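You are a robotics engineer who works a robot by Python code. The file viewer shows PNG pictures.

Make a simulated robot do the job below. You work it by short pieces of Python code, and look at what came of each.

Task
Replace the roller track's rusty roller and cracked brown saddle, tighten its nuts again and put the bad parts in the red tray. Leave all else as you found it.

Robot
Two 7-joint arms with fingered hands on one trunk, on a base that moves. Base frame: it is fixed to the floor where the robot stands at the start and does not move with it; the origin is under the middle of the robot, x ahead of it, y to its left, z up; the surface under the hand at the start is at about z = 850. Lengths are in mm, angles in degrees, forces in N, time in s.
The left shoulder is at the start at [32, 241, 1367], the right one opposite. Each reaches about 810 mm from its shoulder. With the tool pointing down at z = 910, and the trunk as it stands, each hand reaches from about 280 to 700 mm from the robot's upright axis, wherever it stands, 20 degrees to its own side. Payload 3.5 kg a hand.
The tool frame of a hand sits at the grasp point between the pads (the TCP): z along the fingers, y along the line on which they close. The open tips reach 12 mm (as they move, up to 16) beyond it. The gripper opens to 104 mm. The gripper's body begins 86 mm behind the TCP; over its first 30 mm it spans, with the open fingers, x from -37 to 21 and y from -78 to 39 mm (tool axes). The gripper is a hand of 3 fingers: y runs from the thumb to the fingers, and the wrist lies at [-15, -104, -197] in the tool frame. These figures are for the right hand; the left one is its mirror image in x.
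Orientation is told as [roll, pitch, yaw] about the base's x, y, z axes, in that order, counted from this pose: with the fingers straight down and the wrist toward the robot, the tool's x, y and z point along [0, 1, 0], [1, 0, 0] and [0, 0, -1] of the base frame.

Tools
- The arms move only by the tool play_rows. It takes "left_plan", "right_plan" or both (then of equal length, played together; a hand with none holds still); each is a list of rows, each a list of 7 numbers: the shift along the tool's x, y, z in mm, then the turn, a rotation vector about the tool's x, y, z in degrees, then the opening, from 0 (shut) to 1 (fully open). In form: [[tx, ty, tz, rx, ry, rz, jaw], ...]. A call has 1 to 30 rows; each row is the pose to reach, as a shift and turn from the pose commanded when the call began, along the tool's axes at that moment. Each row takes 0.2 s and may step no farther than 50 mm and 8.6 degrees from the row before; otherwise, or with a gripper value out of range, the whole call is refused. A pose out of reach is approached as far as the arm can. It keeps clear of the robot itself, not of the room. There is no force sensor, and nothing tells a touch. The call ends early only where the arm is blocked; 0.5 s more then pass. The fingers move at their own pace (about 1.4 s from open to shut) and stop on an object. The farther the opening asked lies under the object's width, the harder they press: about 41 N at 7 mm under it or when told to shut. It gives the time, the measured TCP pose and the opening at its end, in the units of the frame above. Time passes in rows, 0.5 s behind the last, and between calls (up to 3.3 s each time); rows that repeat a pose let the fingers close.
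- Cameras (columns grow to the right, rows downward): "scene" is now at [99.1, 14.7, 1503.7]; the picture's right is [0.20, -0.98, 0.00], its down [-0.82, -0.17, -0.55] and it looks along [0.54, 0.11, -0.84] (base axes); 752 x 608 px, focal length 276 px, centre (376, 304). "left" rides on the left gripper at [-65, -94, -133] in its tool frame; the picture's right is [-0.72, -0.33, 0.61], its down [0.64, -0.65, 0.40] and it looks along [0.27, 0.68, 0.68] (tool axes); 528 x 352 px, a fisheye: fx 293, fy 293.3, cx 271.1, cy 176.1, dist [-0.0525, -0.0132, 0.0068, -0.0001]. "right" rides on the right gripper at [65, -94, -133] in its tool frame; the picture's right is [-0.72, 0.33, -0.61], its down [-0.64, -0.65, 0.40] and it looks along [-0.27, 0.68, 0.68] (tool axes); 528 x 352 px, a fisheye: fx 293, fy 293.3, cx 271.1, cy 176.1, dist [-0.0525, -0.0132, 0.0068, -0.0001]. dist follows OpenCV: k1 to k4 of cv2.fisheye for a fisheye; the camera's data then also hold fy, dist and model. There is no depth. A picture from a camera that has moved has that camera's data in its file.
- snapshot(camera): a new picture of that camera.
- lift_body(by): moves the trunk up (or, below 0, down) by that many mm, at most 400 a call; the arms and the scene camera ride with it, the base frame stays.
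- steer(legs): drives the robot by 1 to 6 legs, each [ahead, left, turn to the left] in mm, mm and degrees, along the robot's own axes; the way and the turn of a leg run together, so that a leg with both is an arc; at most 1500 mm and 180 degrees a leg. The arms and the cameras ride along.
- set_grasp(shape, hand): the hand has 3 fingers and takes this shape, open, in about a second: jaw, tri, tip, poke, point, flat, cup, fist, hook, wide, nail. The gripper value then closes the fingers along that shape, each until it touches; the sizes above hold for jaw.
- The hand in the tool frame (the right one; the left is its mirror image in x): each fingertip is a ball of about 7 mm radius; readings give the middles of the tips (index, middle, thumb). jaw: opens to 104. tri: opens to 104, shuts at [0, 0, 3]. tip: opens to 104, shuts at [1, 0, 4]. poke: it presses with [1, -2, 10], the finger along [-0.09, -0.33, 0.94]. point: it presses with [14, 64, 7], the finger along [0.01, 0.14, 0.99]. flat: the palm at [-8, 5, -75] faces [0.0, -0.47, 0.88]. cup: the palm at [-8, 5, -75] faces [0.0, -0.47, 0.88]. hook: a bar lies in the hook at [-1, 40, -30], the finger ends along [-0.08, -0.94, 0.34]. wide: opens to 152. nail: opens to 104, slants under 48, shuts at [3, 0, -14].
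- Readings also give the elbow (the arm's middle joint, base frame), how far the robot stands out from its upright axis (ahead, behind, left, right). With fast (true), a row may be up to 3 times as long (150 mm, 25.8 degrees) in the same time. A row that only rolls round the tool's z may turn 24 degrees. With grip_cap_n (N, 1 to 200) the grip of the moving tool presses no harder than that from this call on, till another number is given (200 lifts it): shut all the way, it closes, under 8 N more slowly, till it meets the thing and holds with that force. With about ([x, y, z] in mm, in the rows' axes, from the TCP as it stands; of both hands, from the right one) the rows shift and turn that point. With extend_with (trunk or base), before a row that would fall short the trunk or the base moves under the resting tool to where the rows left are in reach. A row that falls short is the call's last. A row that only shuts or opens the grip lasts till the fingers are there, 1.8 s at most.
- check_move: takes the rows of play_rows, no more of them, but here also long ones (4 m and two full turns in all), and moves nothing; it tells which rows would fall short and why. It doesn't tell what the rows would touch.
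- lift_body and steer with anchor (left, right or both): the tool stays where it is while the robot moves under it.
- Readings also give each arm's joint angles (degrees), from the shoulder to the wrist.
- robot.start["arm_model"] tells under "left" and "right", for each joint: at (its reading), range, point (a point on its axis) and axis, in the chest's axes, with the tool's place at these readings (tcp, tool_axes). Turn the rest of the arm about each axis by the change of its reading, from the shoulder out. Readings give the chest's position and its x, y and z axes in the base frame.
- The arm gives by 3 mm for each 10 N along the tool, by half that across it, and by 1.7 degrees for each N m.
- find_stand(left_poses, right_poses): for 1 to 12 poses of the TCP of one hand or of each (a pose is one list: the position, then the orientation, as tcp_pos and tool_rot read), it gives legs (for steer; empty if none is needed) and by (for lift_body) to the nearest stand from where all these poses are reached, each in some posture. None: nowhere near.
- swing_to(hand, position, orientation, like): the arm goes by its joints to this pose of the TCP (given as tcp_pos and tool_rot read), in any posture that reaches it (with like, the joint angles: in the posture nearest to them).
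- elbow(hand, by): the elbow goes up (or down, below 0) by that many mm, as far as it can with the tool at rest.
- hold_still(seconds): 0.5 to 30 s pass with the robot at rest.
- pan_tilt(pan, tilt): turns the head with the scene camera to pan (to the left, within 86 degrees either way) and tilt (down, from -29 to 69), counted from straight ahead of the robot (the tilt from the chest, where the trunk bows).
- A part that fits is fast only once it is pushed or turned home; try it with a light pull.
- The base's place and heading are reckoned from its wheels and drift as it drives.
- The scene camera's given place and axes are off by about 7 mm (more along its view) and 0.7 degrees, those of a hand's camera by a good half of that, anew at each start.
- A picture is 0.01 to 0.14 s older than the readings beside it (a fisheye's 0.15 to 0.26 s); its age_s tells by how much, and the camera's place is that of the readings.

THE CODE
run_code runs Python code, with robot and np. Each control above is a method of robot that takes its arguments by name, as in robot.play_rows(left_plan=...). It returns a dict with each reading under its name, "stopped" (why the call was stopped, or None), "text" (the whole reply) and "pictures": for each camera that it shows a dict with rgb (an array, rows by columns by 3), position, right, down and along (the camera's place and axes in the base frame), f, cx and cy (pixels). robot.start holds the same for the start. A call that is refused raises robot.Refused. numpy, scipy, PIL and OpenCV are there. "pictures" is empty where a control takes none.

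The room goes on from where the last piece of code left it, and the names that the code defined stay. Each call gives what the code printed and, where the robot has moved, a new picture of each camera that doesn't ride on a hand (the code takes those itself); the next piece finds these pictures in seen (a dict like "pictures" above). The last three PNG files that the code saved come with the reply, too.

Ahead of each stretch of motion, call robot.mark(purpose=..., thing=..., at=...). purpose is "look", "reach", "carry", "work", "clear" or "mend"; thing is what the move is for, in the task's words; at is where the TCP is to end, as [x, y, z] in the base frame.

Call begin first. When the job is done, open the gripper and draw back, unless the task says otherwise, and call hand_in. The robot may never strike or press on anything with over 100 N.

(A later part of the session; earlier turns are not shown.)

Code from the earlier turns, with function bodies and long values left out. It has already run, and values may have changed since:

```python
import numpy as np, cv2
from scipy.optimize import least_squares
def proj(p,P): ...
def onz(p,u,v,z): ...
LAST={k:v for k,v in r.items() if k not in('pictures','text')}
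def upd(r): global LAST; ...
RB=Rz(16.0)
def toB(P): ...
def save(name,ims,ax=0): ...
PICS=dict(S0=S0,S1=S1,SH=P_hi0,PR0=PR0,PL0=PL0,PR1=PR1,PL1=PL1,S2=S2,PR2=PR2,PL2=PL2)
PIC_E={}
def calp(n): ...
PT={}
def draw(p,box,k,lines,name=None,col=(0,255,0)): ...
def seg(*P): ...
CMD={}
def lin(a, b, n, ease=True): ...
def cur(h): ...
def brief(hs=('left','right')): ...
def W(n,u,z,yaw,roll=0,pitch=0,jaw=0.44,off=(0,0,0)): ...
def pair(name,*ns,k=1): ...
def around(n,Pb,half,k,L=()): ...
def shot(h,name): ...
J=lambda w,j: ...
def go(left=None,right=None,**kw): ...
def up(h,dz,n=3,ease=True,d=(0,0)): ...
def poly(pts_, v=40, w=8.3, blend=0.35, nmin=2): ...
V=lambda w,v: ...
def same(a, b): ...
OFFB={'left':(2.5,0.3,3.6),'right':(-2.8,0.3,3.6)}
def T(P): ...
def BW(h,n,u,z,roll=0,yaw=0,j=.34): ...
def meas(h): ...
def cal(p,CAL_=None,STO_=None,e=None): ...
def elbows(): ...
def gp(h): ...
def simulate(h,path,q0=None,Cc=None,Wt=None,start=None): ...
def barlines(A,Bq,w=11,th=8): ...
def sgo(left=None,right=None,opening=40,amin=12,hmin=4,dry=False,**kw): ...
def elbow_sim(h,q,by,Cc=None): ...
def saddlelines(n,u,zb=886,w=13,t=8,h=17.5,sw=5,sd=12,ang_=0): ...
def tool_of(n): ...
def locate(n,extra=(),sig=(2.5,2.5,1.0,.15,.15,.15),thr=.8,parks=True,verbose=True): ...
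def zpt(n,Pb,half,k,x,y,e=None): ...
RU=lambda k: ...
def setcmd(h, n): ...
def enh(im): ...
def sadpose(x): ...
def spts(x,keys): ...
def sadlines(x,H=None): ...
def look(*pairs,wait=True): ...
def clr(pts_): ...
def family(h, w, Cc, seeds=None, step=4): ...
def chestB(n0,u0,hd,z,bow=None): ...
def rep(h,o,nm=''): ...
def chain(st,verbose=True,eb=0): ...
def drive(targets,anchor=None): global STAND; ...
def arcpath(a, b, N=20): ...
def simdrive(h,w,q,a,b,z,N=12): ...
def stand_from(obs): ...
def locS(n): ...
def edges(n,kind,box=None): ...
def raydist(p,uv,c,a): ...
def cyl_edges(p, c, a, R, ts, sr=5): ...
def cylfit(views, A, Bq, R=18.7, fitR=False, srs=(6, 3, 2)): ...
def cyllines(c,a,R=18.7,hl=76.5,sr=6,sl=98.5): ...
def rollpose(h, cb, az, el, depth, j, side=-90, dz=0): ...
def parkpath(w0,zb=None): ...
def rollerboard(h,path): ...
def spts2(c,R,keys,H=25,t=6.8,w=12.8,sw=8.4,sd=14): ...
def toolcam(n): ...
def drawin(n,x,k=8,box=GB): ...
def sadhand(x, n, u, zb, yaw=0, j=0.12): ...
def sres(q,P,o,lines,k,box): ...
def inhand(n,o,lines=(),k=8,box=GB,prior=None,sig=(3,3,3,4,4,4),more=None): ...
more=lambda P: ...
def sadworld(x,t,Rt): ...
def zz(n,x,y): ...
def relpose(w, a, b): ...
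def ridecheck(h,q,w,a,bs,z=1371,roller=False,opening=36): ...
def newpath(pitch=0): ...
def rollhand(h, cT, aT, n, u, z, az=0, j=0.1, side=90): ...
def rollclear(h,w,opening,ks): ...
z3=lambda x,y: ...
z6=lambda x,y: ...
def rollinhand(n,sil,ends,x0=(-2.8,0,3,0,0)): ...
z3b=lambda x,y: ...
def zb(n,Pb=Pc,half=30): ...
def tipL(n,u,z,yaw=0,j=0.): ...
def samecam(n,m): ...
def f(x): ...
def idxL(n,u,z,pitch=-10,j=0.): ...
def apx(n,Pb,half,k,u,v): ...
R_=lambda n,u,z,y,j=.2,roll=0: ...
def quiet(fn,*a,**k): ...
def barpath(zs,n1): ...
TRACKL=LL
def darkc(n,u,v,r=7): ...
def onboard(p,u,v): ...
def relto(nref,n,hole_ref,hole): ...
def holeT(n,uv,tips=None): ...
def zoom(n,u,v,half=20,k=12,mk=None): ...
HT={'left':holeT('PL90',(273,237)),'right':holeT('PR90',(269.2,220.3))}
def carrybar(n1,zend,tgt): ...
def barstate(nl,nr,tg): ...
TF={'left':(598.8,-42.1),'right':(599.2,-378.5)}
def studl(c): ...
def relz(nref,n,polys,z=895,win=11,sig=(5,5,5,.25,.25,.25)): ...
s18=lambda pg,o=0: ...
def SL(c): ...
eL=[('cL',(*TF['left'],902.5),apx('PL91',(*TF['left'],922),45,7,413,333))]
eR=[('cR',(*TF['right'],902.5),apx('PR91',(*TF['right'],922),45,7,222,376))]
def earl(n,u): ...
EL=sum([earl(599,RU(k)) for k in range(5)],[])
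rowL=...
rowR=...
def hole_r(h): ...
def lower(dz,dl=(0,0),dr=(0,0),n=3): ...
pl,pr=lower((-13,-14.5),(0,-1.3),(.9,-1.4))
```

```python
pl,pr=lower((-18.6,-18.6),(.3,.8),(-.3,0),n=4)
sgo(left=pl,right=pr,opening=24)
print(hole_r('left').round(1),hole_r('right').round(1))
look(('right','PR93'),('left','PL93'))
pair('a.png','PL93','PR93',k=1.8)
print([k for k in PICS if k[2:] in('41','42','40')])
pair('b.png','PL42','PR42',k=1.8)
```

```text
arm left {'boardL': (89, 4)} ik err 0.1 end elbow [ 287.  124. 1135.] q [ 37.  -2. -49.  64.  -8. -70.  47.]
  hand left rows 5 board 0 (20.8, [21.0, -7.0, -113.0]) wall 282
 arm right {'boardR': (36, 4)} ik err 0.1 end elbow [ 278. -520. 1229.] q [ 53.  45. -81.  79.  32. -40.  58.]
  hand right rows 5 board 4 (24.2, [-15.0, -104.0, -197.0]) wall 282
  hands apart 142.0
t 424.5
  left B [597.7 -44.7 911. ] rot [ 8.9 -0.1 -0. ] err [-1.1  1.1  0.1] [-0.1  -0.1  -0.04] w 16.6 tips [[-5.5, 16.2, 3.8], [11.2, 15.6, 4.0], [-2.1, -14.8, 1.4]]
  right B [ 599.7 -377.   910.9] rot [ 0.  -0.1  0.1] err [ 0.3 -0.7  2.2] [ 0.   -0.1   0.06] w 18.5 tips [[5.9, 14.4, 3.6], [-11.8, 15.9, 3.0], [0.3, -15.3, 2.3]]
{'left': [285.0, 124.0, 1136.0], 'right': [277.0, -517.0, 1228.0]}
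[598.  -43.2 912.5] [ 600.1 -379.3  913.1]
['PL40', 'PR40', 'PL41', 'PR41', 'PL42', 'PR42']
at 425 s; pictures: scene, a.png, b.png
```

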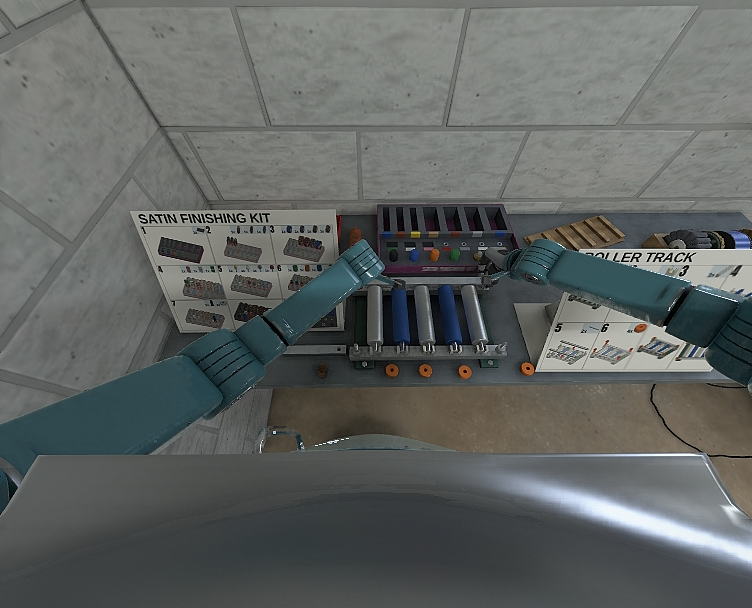

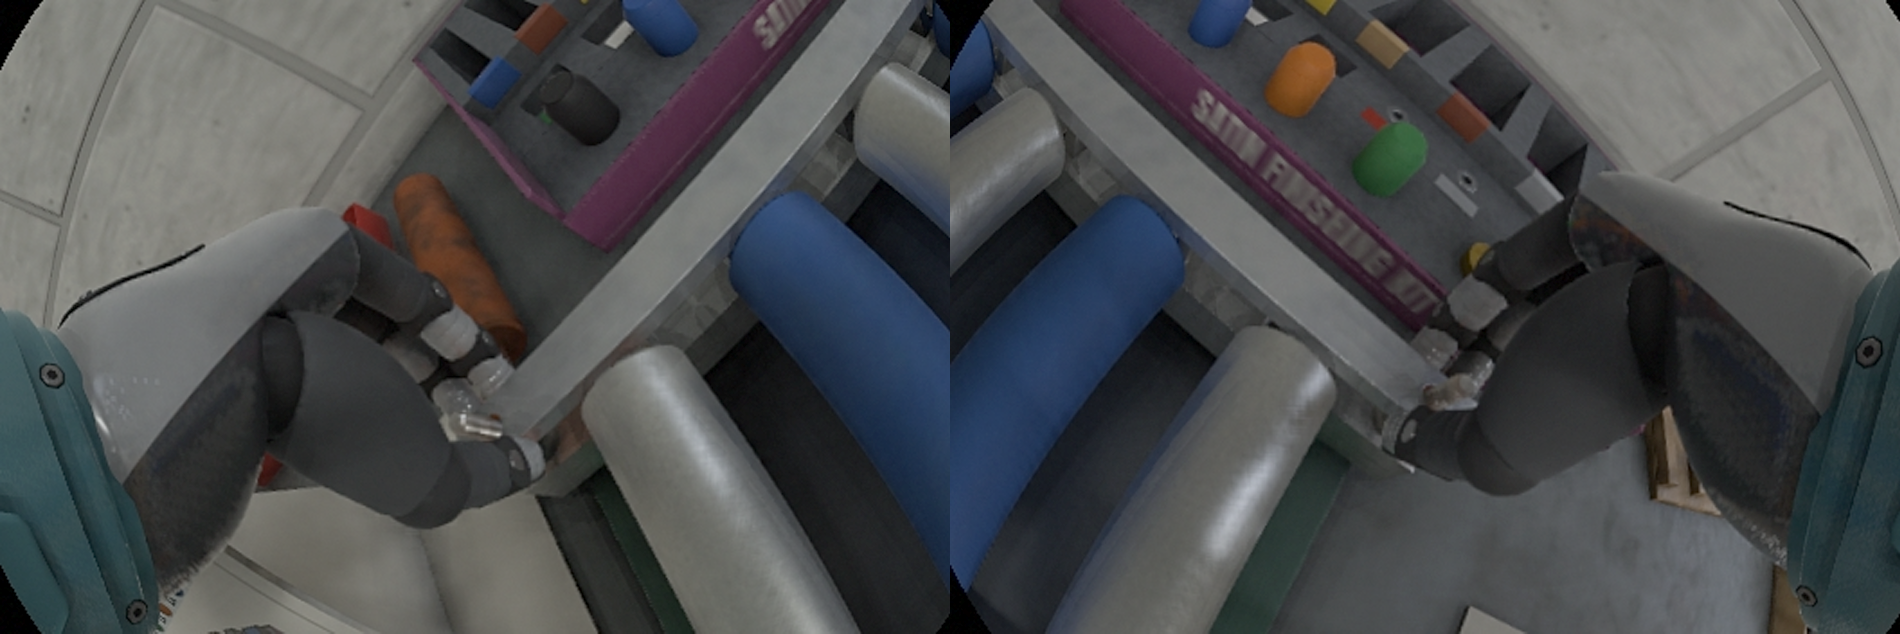

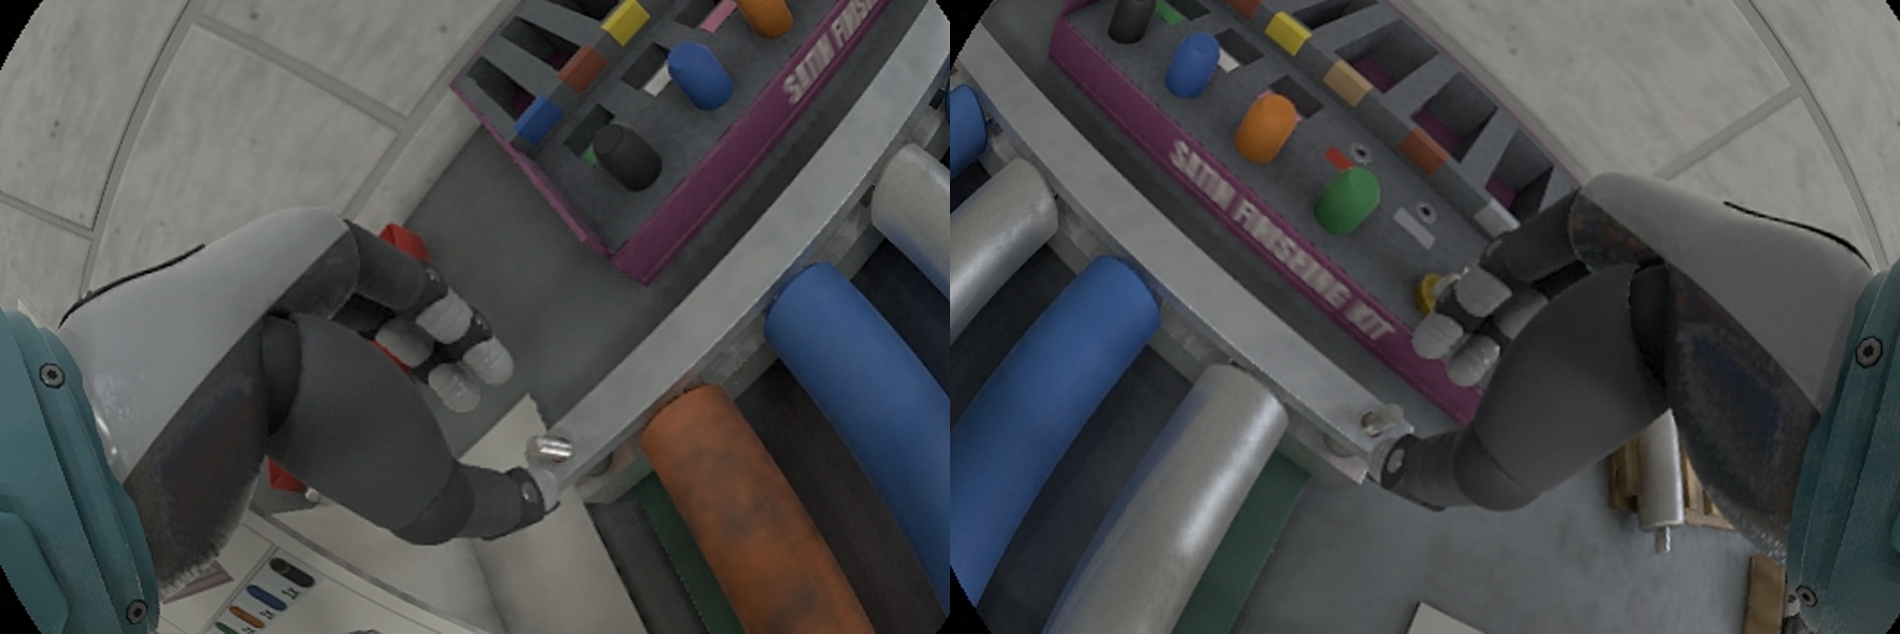

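```python
cl,cr=cur('left'),cur('right'); NB={'left':BW('left',430,185,960,9,j=.33),'right':BW('right',432,-140,965,0,j=.33)}
pl=[J(cl,.33)]+poly([J(cl,.33),V((cl[0]+[0,0,48],cl[1],.33),18),BW('left',455,-43,962,9,j=.33),BW('left',430,20,962,9,j=.33),NB['left']])
pr=[J(cr,.33)]+poly([J(cr,.33),V((cr[0]+[0,0,48],cr[1],.33),18),BW('right',470,-365,965,0,j=.33),BW('right',436,-300,965,0,j=.33),NB['right']])
pl,pr=same(pl,pr)
robot.mark(purpose='clear',thing='far keeper bar',at=pl[-1][0].tolist())
sgo(left=pl,right=pr,opening=34)
print(LAST['left_joint angles'])
for by in (0,-20,-30,-40,-50,-60):
    ql,el=elbow_sim('left',LAST['left_joint angles'],by)
    o=simulate('left',[BW('left',427.5,339.7,925,9),BW('left',427.5,339.7,857,9),BW('left',427.5,339.7,960,9)],q0=ql); rep('left',o,'by %d %s'%(by,el))
```

```text
arm left {'wallL': (22, 14), 'boardL': (89, 0)} ik err 0.2 end elbow [ 131.  367. 1154.] q [  4.  47. -35. 127.   5. -78.  49.]
  hand left rows 15 board 4 (18.9, [21.0, 18.0, -98.0]) wall 236
 arm right {'boardR': (36, 0)} ik err 0.2 end elbow [ 291. -430. 1165.] q [ 45.  26. -84. 117.   8. -92.  85.]
  hand right rows 15 board 0 (24.2, [-15.0, -104.0, -197.0]) wall 279
  hands apart 124.0
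t 429.9
  left B [429.7 183.1 961.9] rot [8.9 0.  0.1] err [-0.   1.1 -1.3] [-0.1  -0.    0.06] w 34.2 tips [[-4.9, 24.8, 3.8], [11.2, 23.8, 4.0], [0.4, -25.1, 3.0]]
  right B [ 430.1 -137.6  969.5] rot [-0.1  0.   0.1] err [-1.6 -0.4  0.9] [-0.1  -0.    0.06] w 34.5 tips [[6.1, 24.7, 4.0], [-11.1, 24.1, 3.2], [0.5, -25.1, 3.6]]
{'left': [130.0, 366.0, 1154.0], 'right': [291.0, -430.0, 1166.0]}
[3.5, 47.1, -34.8, 127.1, 4.9, -77.2, 48.8]
   by 0 [ 130.  366. 1155.] clear -57@2/3 err 0.0 margin 26 elbow [ 105.  446. 1284.] q [-13.  76. -20. 118.  20. -46.  55.]
   by -20 [ 112.  344. 1135.] clear -43@2/3 err 0.0 margin 26 elbow [  81.  432. 1248.] q [-20.  67.  -8. 118.  23. -50.  42.]
   by -30 [ 103.  332. 1125.] clear -32@2/3 err 0.0 margin 26 elbow [  70.  421. 1228.] q [-21.  62.  -3. 118.  24. -52.  36.]
   by -40 [  94.  317. 1115.] clear -18@2/3 err 0.0 margin 26 elbow [  61.  407. 1207.] q [-21.  56.   1. 118.  25. -54.  29.]
   by -50 [  86.  299. 1105.] clear -1@2/3 err 0.0 margin 26 elbow [  53.  390. 1185.] q [-21.  50.   4. 118.  26. -57.  23.]
   by -60 [  77.  278. 1095.] clear 19@2/3 err 0.0 margin 26 elbow [  47.  370. 1164.] q [-20.  44.   8. 118.  26. -60.  15.]
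at 430 s; pictures: scene
```

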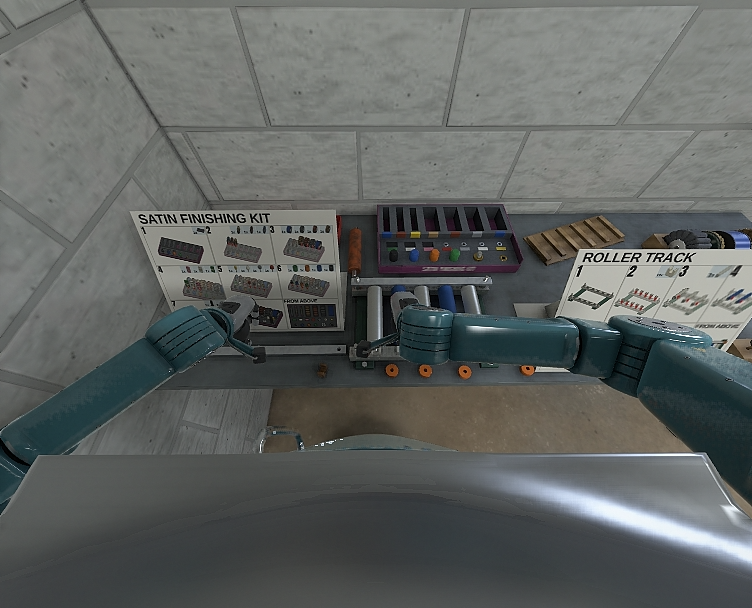

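```python
for by in (-66,-70,-74):
    ql,el=elbow_sim('left',LAST['left_joint angles'],by)
    o=simulate('left',[BW('left',427.5,339.7,925,9),BW('left',427.5,339.7,857,9),BW('left',427.5,339.7,960,9)],q0=ql); rep('left',o,'by %d %s'%(by,el))
robot.mark(purpose='reach',thing='near keeper bar',at=BW('right',430,4,858)[0].tolist())
r=upd(robot.elbow(hand='left',by=-70)); print(r['stopped'],elbows(),LAST['left_joint angles']); brief(['left'])
for n_,uv in (('PL90',(306,243)),('PR90',(241,236))): print(n_,toB(onz(calp(n_),*uv,859.5)).round(1))
pl=poly([cur('left'),BW('left',427.5,325,935,9,j=.33),BW('left',427.5,339,880,9,j=.33)])
pr=poly([cur('right'),BW('right',431,-10,962,0,j=.33),BW('right',431,4.5,925,0,j=.33),BW('right',431,4.5,880,0,j=.33)])
pl,pr=same(pl,pr)
sgo(left=pl,right=pr,opening=34,amin=25)
look(('right','PR94'),('left','PL94'))
pair('a.png','PL94','PR94',k=1.8)
```

```text
by -66 [  72.  261. 1089.] clear 35@2/3 err 0.0 margin 26 elbow [  45.  354. 1149.] q [-19.  40.  10. 118.  26. -62.  11.]
   by -70 [  69.  249. 1085.] clear 46@2/3 err 0.0 margin 26 elbow [  44.  343. 1140.] q [-18.  37.  12. 118.  26. -63.   7.]
   by -74 [  66.  234. 1081.] clear 60@2/3 err 0.0 margin 26 elbow [  45.  329. 1129.] q [-17.  34.  14. 118.  25. -65.   4.]
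None {'left': [69.0, 260.0, 1088.0], 'right': [291.0, -430.0, 1166.0]} [-9.5, 21.1, -10.5, 127.0, -1.0, -78.2, 18.0]
  left B [429.2 182.5 962.1] rot [8.8 0.1 0.1] err [-0.5  0.5 -1.1] [-0.2   0.1   0.06] w 34.2 tips [[-4.9, 24.8, 3.8], [11.2, 23.8, 4.0], [0.4, -25.1, 3.0]]
PL90 [426.5 337.7 859.5]
PR90 [430.5   2.9 859.5]
 arm left {'wallL': (55, 4), 'bench': (113, 6)} ik err 0.2 end elbow [  47.  327. 1127.] q [-17.  34.   4. 104.  20. -49.   7.]
  hand left rows 7 board 6 (28.9, [-7.0, 36.0, -18.0]) wall 82
 arm right {'bench': (113, 6)} ik err 0.2 end elbow [ 283. -278. 1139.] q [ 41.  -3. -91.  78.   2. -81.  90.]
  hand right rows 7 board 6 (26.7, [7.0, 36.0, -18.0]) wall 364
  hands apart 124.0
t 433.0
  left B [427.8 337.9 881.7] rot [8.8 0.1 0.1] err [ 0.6  2.  -1.5] [-0.2   0.1   0.06] w 34.2 tips [[-4.9, 24.8, 3.8], [11.2, 23.8, 4.0], [0.4, -25.1, 3.0]]
  right B [430.3   8.2 883.8] rot [-0.2  0.   0.1] err [-0.4  0.9  0.2] [-0.2  -0.    0.06] w 34.5 tips [[6.1, 24.7, 4.0], [-11.1, 24.1, 3.2], [0.5, -25.1, 3.6]]
{'left': [46.0, 331.0, 1128.0], 'right': [287.0, -279.0, 1142.0]}
at 433 s; pictures: scene, a.png
```

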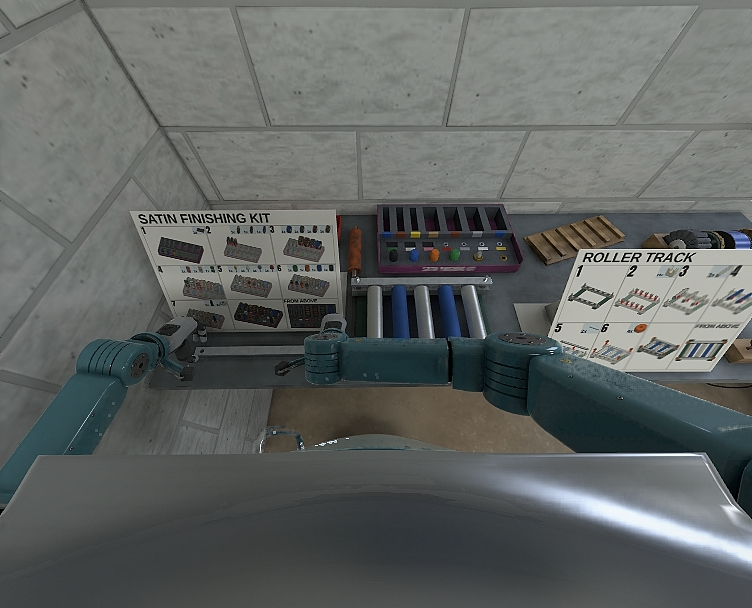

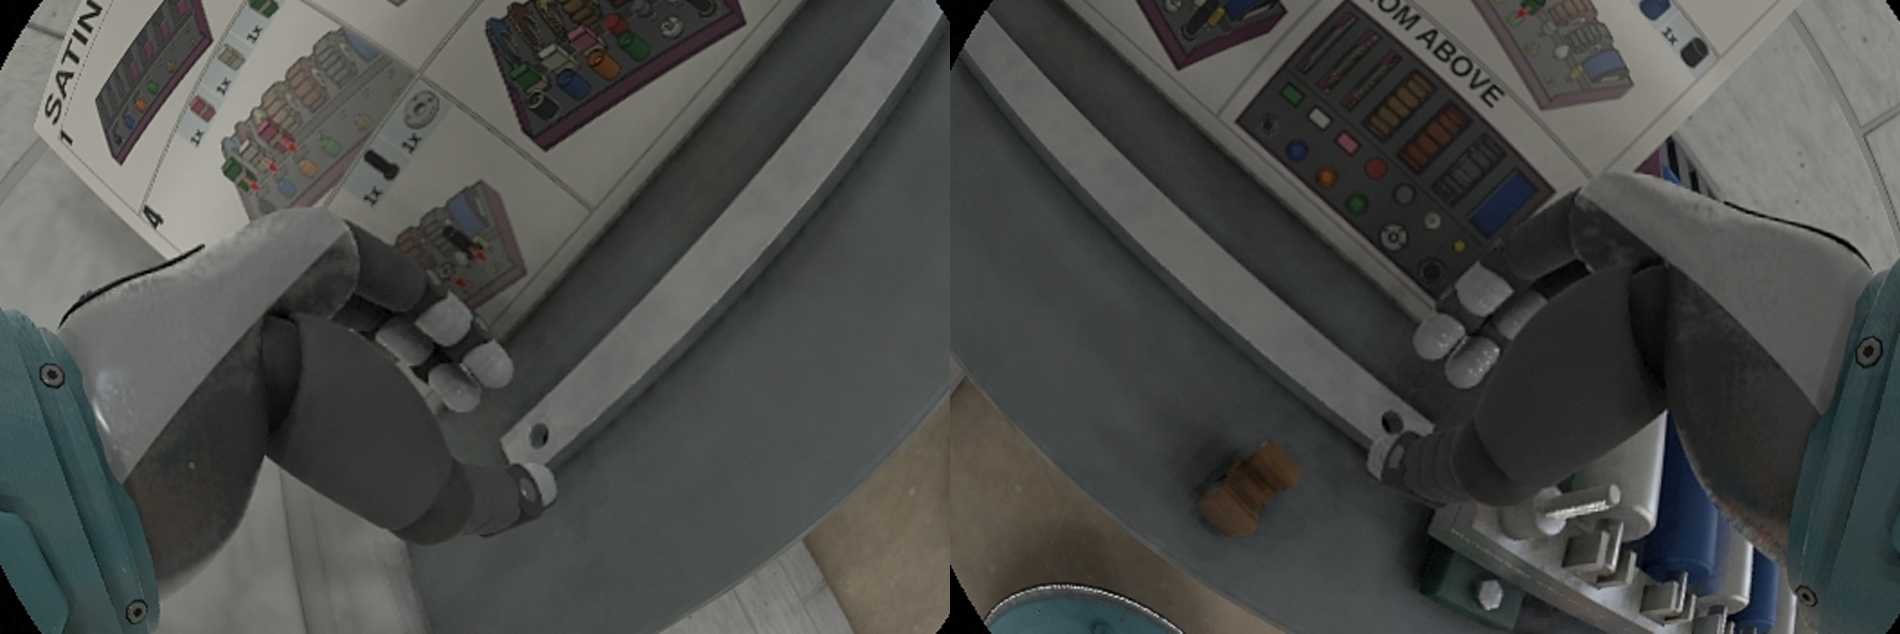

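```python
def relto2(nref,n):
    A=cv2.cvtColor(PICS[nref]['rgb'],cv2.COLOR_RGB2GRAY); Bm=cv2.cvtColor(PICS[n]['rgb'],cv2.COLOR_RGB2GRAY); pa_=calp(nref); pb_=cal(PICS[n])
    pts=cv2.goodFeaturesToTrack(A,300,.03,5).reshape(-1,2); X=np.array([onboard(pa_,*q) for q in pts]); Xb=X@RB
    h=PICS[n]['cam']; keep=(Xb[:,2]>865)&(Xb[:,2]<1060)&(Xb[:,1]>5)&(Xb[:,1]<380)&(pts[:,1]<(105 if h=='left' else 130))&((pts[:,0]<400) if h=='left' else (pts[:,0]>120)&((pts[:,0]<320)|(pts[:,1]<85)))
    pts,X=pts[keep],X[keep]; g=proj(pb_,X).astype(np.float32)
    q,st,_=cv2.calcOpticalFlowPyrLK(A,Bm,pts.astype(np.float32),g.copy(),winSize=(11,11),maxLevel=1,flags=cv2.OPTFLOW_USE_INITIAL_FLOW); ok=(st.ravel()==1)&(np.linalg.norm(q-g,axis=1)<8)
    X=X[ok]; q=q[ok]
    s_=least_squares(lambda e:np.r_[((proj(cal(PICS[n],e=e),X)-q)/.4).ravel(),e/np.array([5,5,5,.25,.25,.25])],np.zeros(6),loss='soft_l1'); PIC_E[n]=s_.x
TG={}
for h,n_,nr,uv in (('left','PL94','PL46',(299.3,241.8)),('right','PR94','PR46',(245.5,234.5))):
    relto2(nr,n_); uv=darkc(n_,*uv,5.5); Hh=toB(onz(calp(n_),*uv,859.5)); t_,Rt_=tool_of(n_); bl=toB(t_+Rt_@OFFB[h]); print(h,uv.round(1),'hole',Hh.round(1),'ball',bl.round(1),'cmd',gp(h).round(1),'reading',toB(meas(h)[0]+meas(h)[1]@OFFB[h]).round(1))
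    TG[h]=Hh+gp(h)-bl
print(TG)
```

```text
left [299.2 241.9] hole [427.2 339.2 859.5] ball [426.8 341.1 879. ] cmd [427.5 339.  880. ] reading [427.9 340.9 878.6]
right [245.1 234.9] hole [429.1   2.9 859.5] ball [430.7   3.7 880.6] cmd [431.    4.5 880. ] reading [430.3   5.8 880.4]
{'left': array([427.92751574, 337.12698165, 860.45820365]), 'right': array([429.39078353,   3.66640391, 858.90419398])}
at 433 s; pictures: none, as the robot has not moved
```

```python
gl=W(427.6,338,856.8,0,0,2.4,jaw=.31,off=OFFB['left']); gr=W(429.4,4.6,856.3,0,0,2.4,jaw=.31,off=OFFB['right'])
ml=(gl[0]+[0,0,10],gl[1],.31); mr=(gr[0]+[0,0,10],gr[1],.31)
pl=lin(cur('left'),ml,2,False)+lin(ml,gl,3); pr=lin(cur('right'),mr,2,False)+lin(mr,gr,3)
sgo(left=pl,right=pr,opening=32,amin=25)
look(('right','PR95'),('left','PL95'),wait=False)
pair('a.png','PL95','PR95',k=1.8)
for h in CMD: print(h,toB(meas(h)[0]+meas(h)[1]@OFFB[h]).round(1))
```

```text
arm left {'wallL': (46, 1), 'bench': (88, 4)} ik err 0.0 end elbow [  47.  341. 1135.] q [-18.  37.   3.  96.  35. -38.   2.]
  hand left rows 5 board 4 (20.5, [-7.0, 36.0, -18.0]) wall 51
 arm right {'bench': (87, 4)} ik err 0.0 end elbow [ 275. -273. 1132.] q [ 39.  -4. -94.  73.  -2. -78.  94.]
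  hand right rows 5 board 4 (18.7, [-12.0, 36.0, -18.0]) wall 364
  hands apart 150.0
t 434.7
  left B [427.7 337.6 862.8] rot [ 0.  -2.4 -0.1] err [0.5 2.1 2.4] [ 0.   -0.   -0.14] w 34.2 tips [[-4.9, 24.8, 3.8], [11.0, 22.6, 3.6], [-0.3, -23.4, 3.2]]
  right B [428.6   7.1 864.1] rot [-0.1 -2.3  0.1] err [-0.4 -0.3  4.2] [-0.1   0.1   0.06] w 33.8 tips [[5.2, 22.7, 3.8], [-11.1, 24.1, 3.2], [0.3, -22.7, 3.2]]
{'left': [47.0, 343.0, 1136.0], 'right': [274.0, -273.0, 1131.0]}
left [428.1 340.1 859.2]
right [429.    4.3 860.5]
at 435 s; pictures: scene, a.png
```

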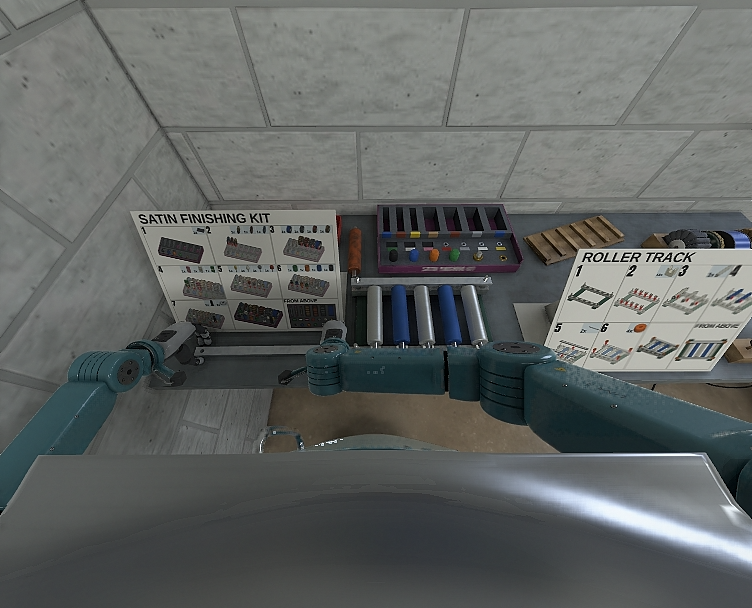

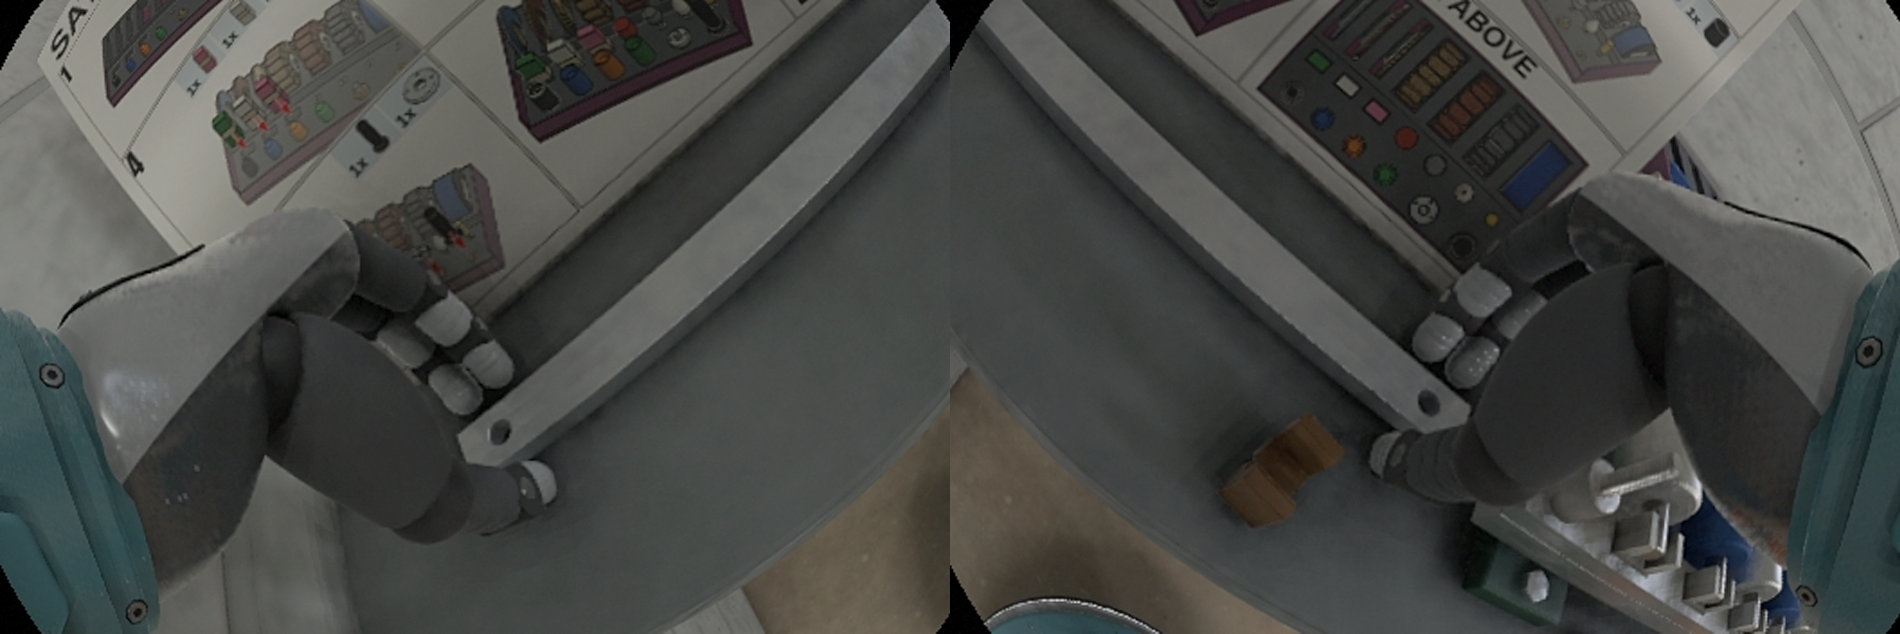

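```python
gl2=(gl[0]+[0,0,.6],gl[1],.1); gr2=(gr[0]+[0,0,1.8],gr[1],.1)
go(left=[J(gl2,.22),gl2,gl2,gl2],right=[J(gr2,.22),gr2,gr2,gr2],grip_cap_n=25)
look(('right','PR96'),('left','PL96'),wait=False)
assert 15<LAST['left_width']<25 and 15<LAST['right_width']<25
robot.mark(purpose='carry',thing='near keeper bar',at=BW('right',412.7,-379.2,907.6)[0].tolist())
sgo(left=up('left',26,4),right=up('right',26,4),opening=24)
look(('right','PR97'),('left','PL97'))
pair('a.png','PL97','PR97',k=1.8)
save('b.png',[np.concatenate([zoom('PL'+s_,280,238,40,6),zoom('PR'+s_,262,224,40,6)],0) for s_ in ('90','96','97')],1)
```

```text
t 436.4
  left B [427.5 337.6 862.5] rot [-0.  -2.7 -0.1] err [0.3 2.1 1.5] [-0.   -0.3  -0.14] w 17.7 tips [[-5.5, 12.8, 2.2], [11.0, 14.4, 3.6], [0.0, -17.0, 1.8]]
  right B [428.8   7.6 867. ] rot [ 0.  -2.5 -0.2] err [-0.1  0.2  5.3] [-0.   -0.1  -0.24] w 16.9 tips [[5.0, 12.1, 2.4], [-10.2, 15.8, 3.3], [1.2, -8.1, -0.2]]
 arm left {'wallL': (42, 3), 'bench': (93, 0)} ik err 0.1 end elbow [  42.  347. 1143.] q [-19.  39.   6. 101.  36. -42.   5.]
  hand left rows 4 board 0 (26.8, [-7.0, 32.0, -18.0]) wall 51
 arm right {'bench': (94, 0)} ik err 0.1 end elbow [ 280. -280. 1136.] q [ 40.  -3. -92.  79.  -1. -82.  92.]
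  hand right rows 4 board 0 (25.6, [7.0, 32.0, -18.0]) wall 364
  hands apart 160.0
t 437.7
  left B [427.4 335.9 885.7] rot [-0.1 -2.5 -0. ] err [ 0.3  0.4 -1.3] [-0.1  -0.1  -0.04] w 14.1 tips [[-4.8, 9.8, 2.0], [10.9, 12.9, 2.9], [-1.1, -10.1, 0.5]]
  right B [429.4   8.7 887.3] rot [-0.2 -2.2 -0.1] err [ 0.4  1.3 -0.4] [-0.2   0.2  -0.15] w 16.2 tips [[5.0, 12.1, 2.4], [-11.3, 14.9, 3.1], [0.6, -7.6, 0.2]]
{'left': [43.0, 345.0, 1144.0], 'right': [283.0, -279.0, 1133.0]}
at 438 s; pictures: scene, a.png, b.png
```

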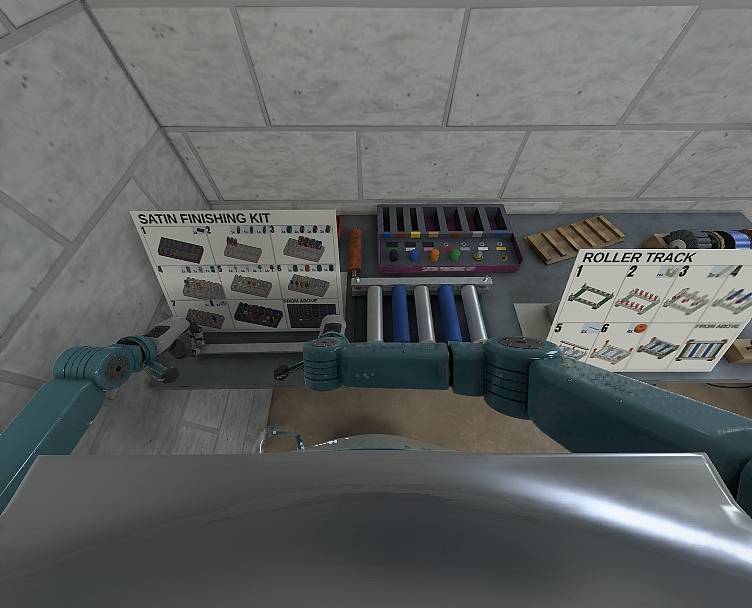

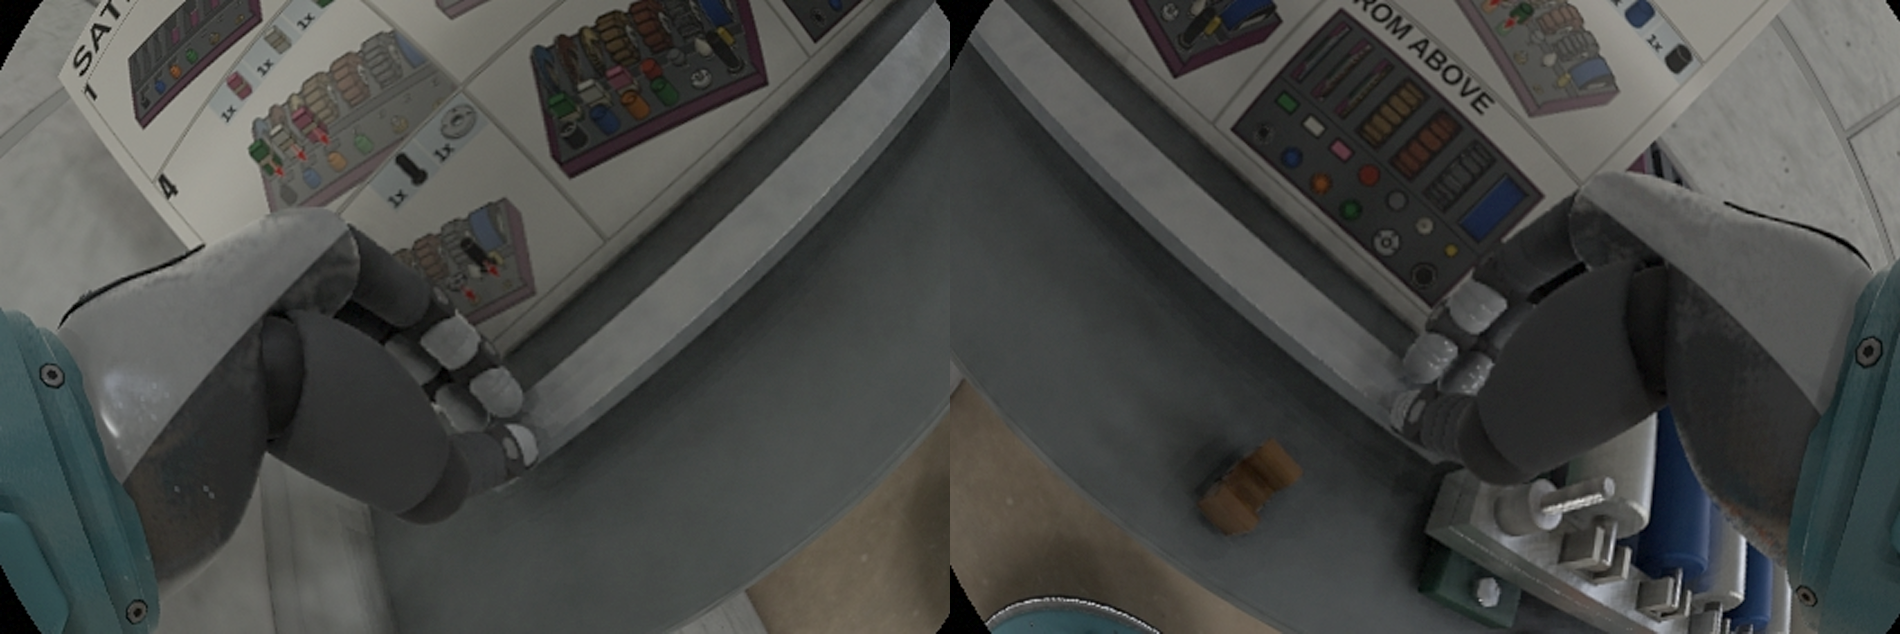

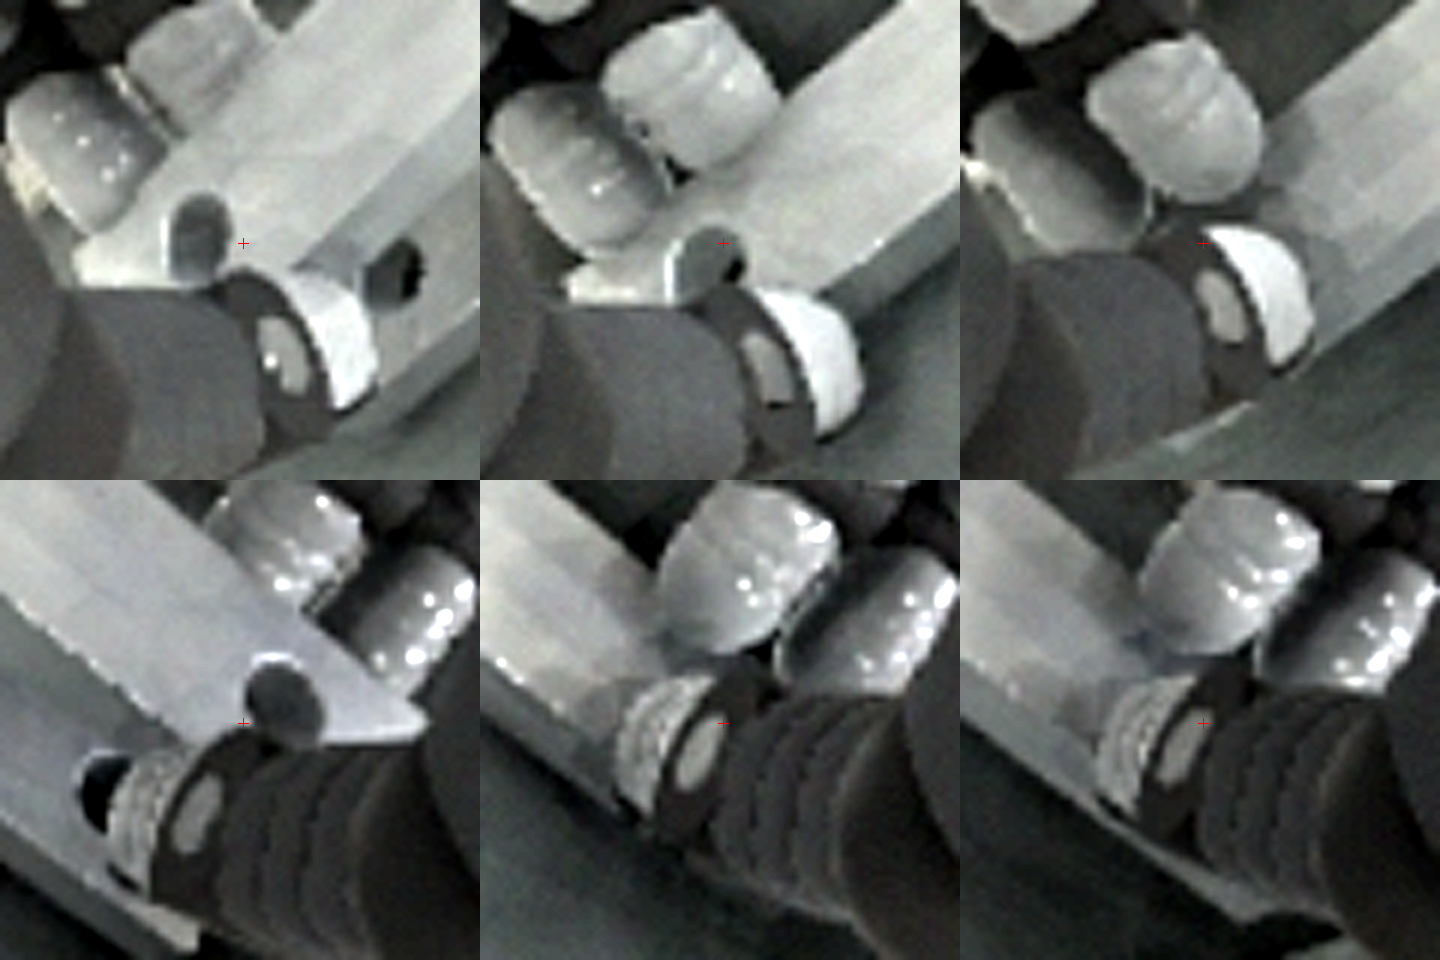

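```python
relto2('PL46','PL97'); relto2('PR46','PR97')
BL=barlines((427.2,339.2,859.5),(429.1,2.9,859.5)); BL2=[(x,(255,0,0)) for x in barlines((427.2,339.2,881),(429.1,2.9,881))]
save('a.png',[draw(calp('PL97'),(200,0,528,300),3,BL+BL2),draw(calp('PR97'),(0,0,328,300),3,BL+BL2)],1)
save('b.png',[enh(draw(calp('PL97'),(200,0,528,300),3,[])),enh(draw(calp('PR97'),(0,0,328,300),3,[]))],1)
shot('scene','S97'); save('c.png',[enh(draw(calp('S97'),(160,300,380,390),8,[])),draw(calp('S97'),(160,300,380,390),8,BL+BL2)],0)
```

```text
at 438 s; pictures: a.png, b.png, c.png
```

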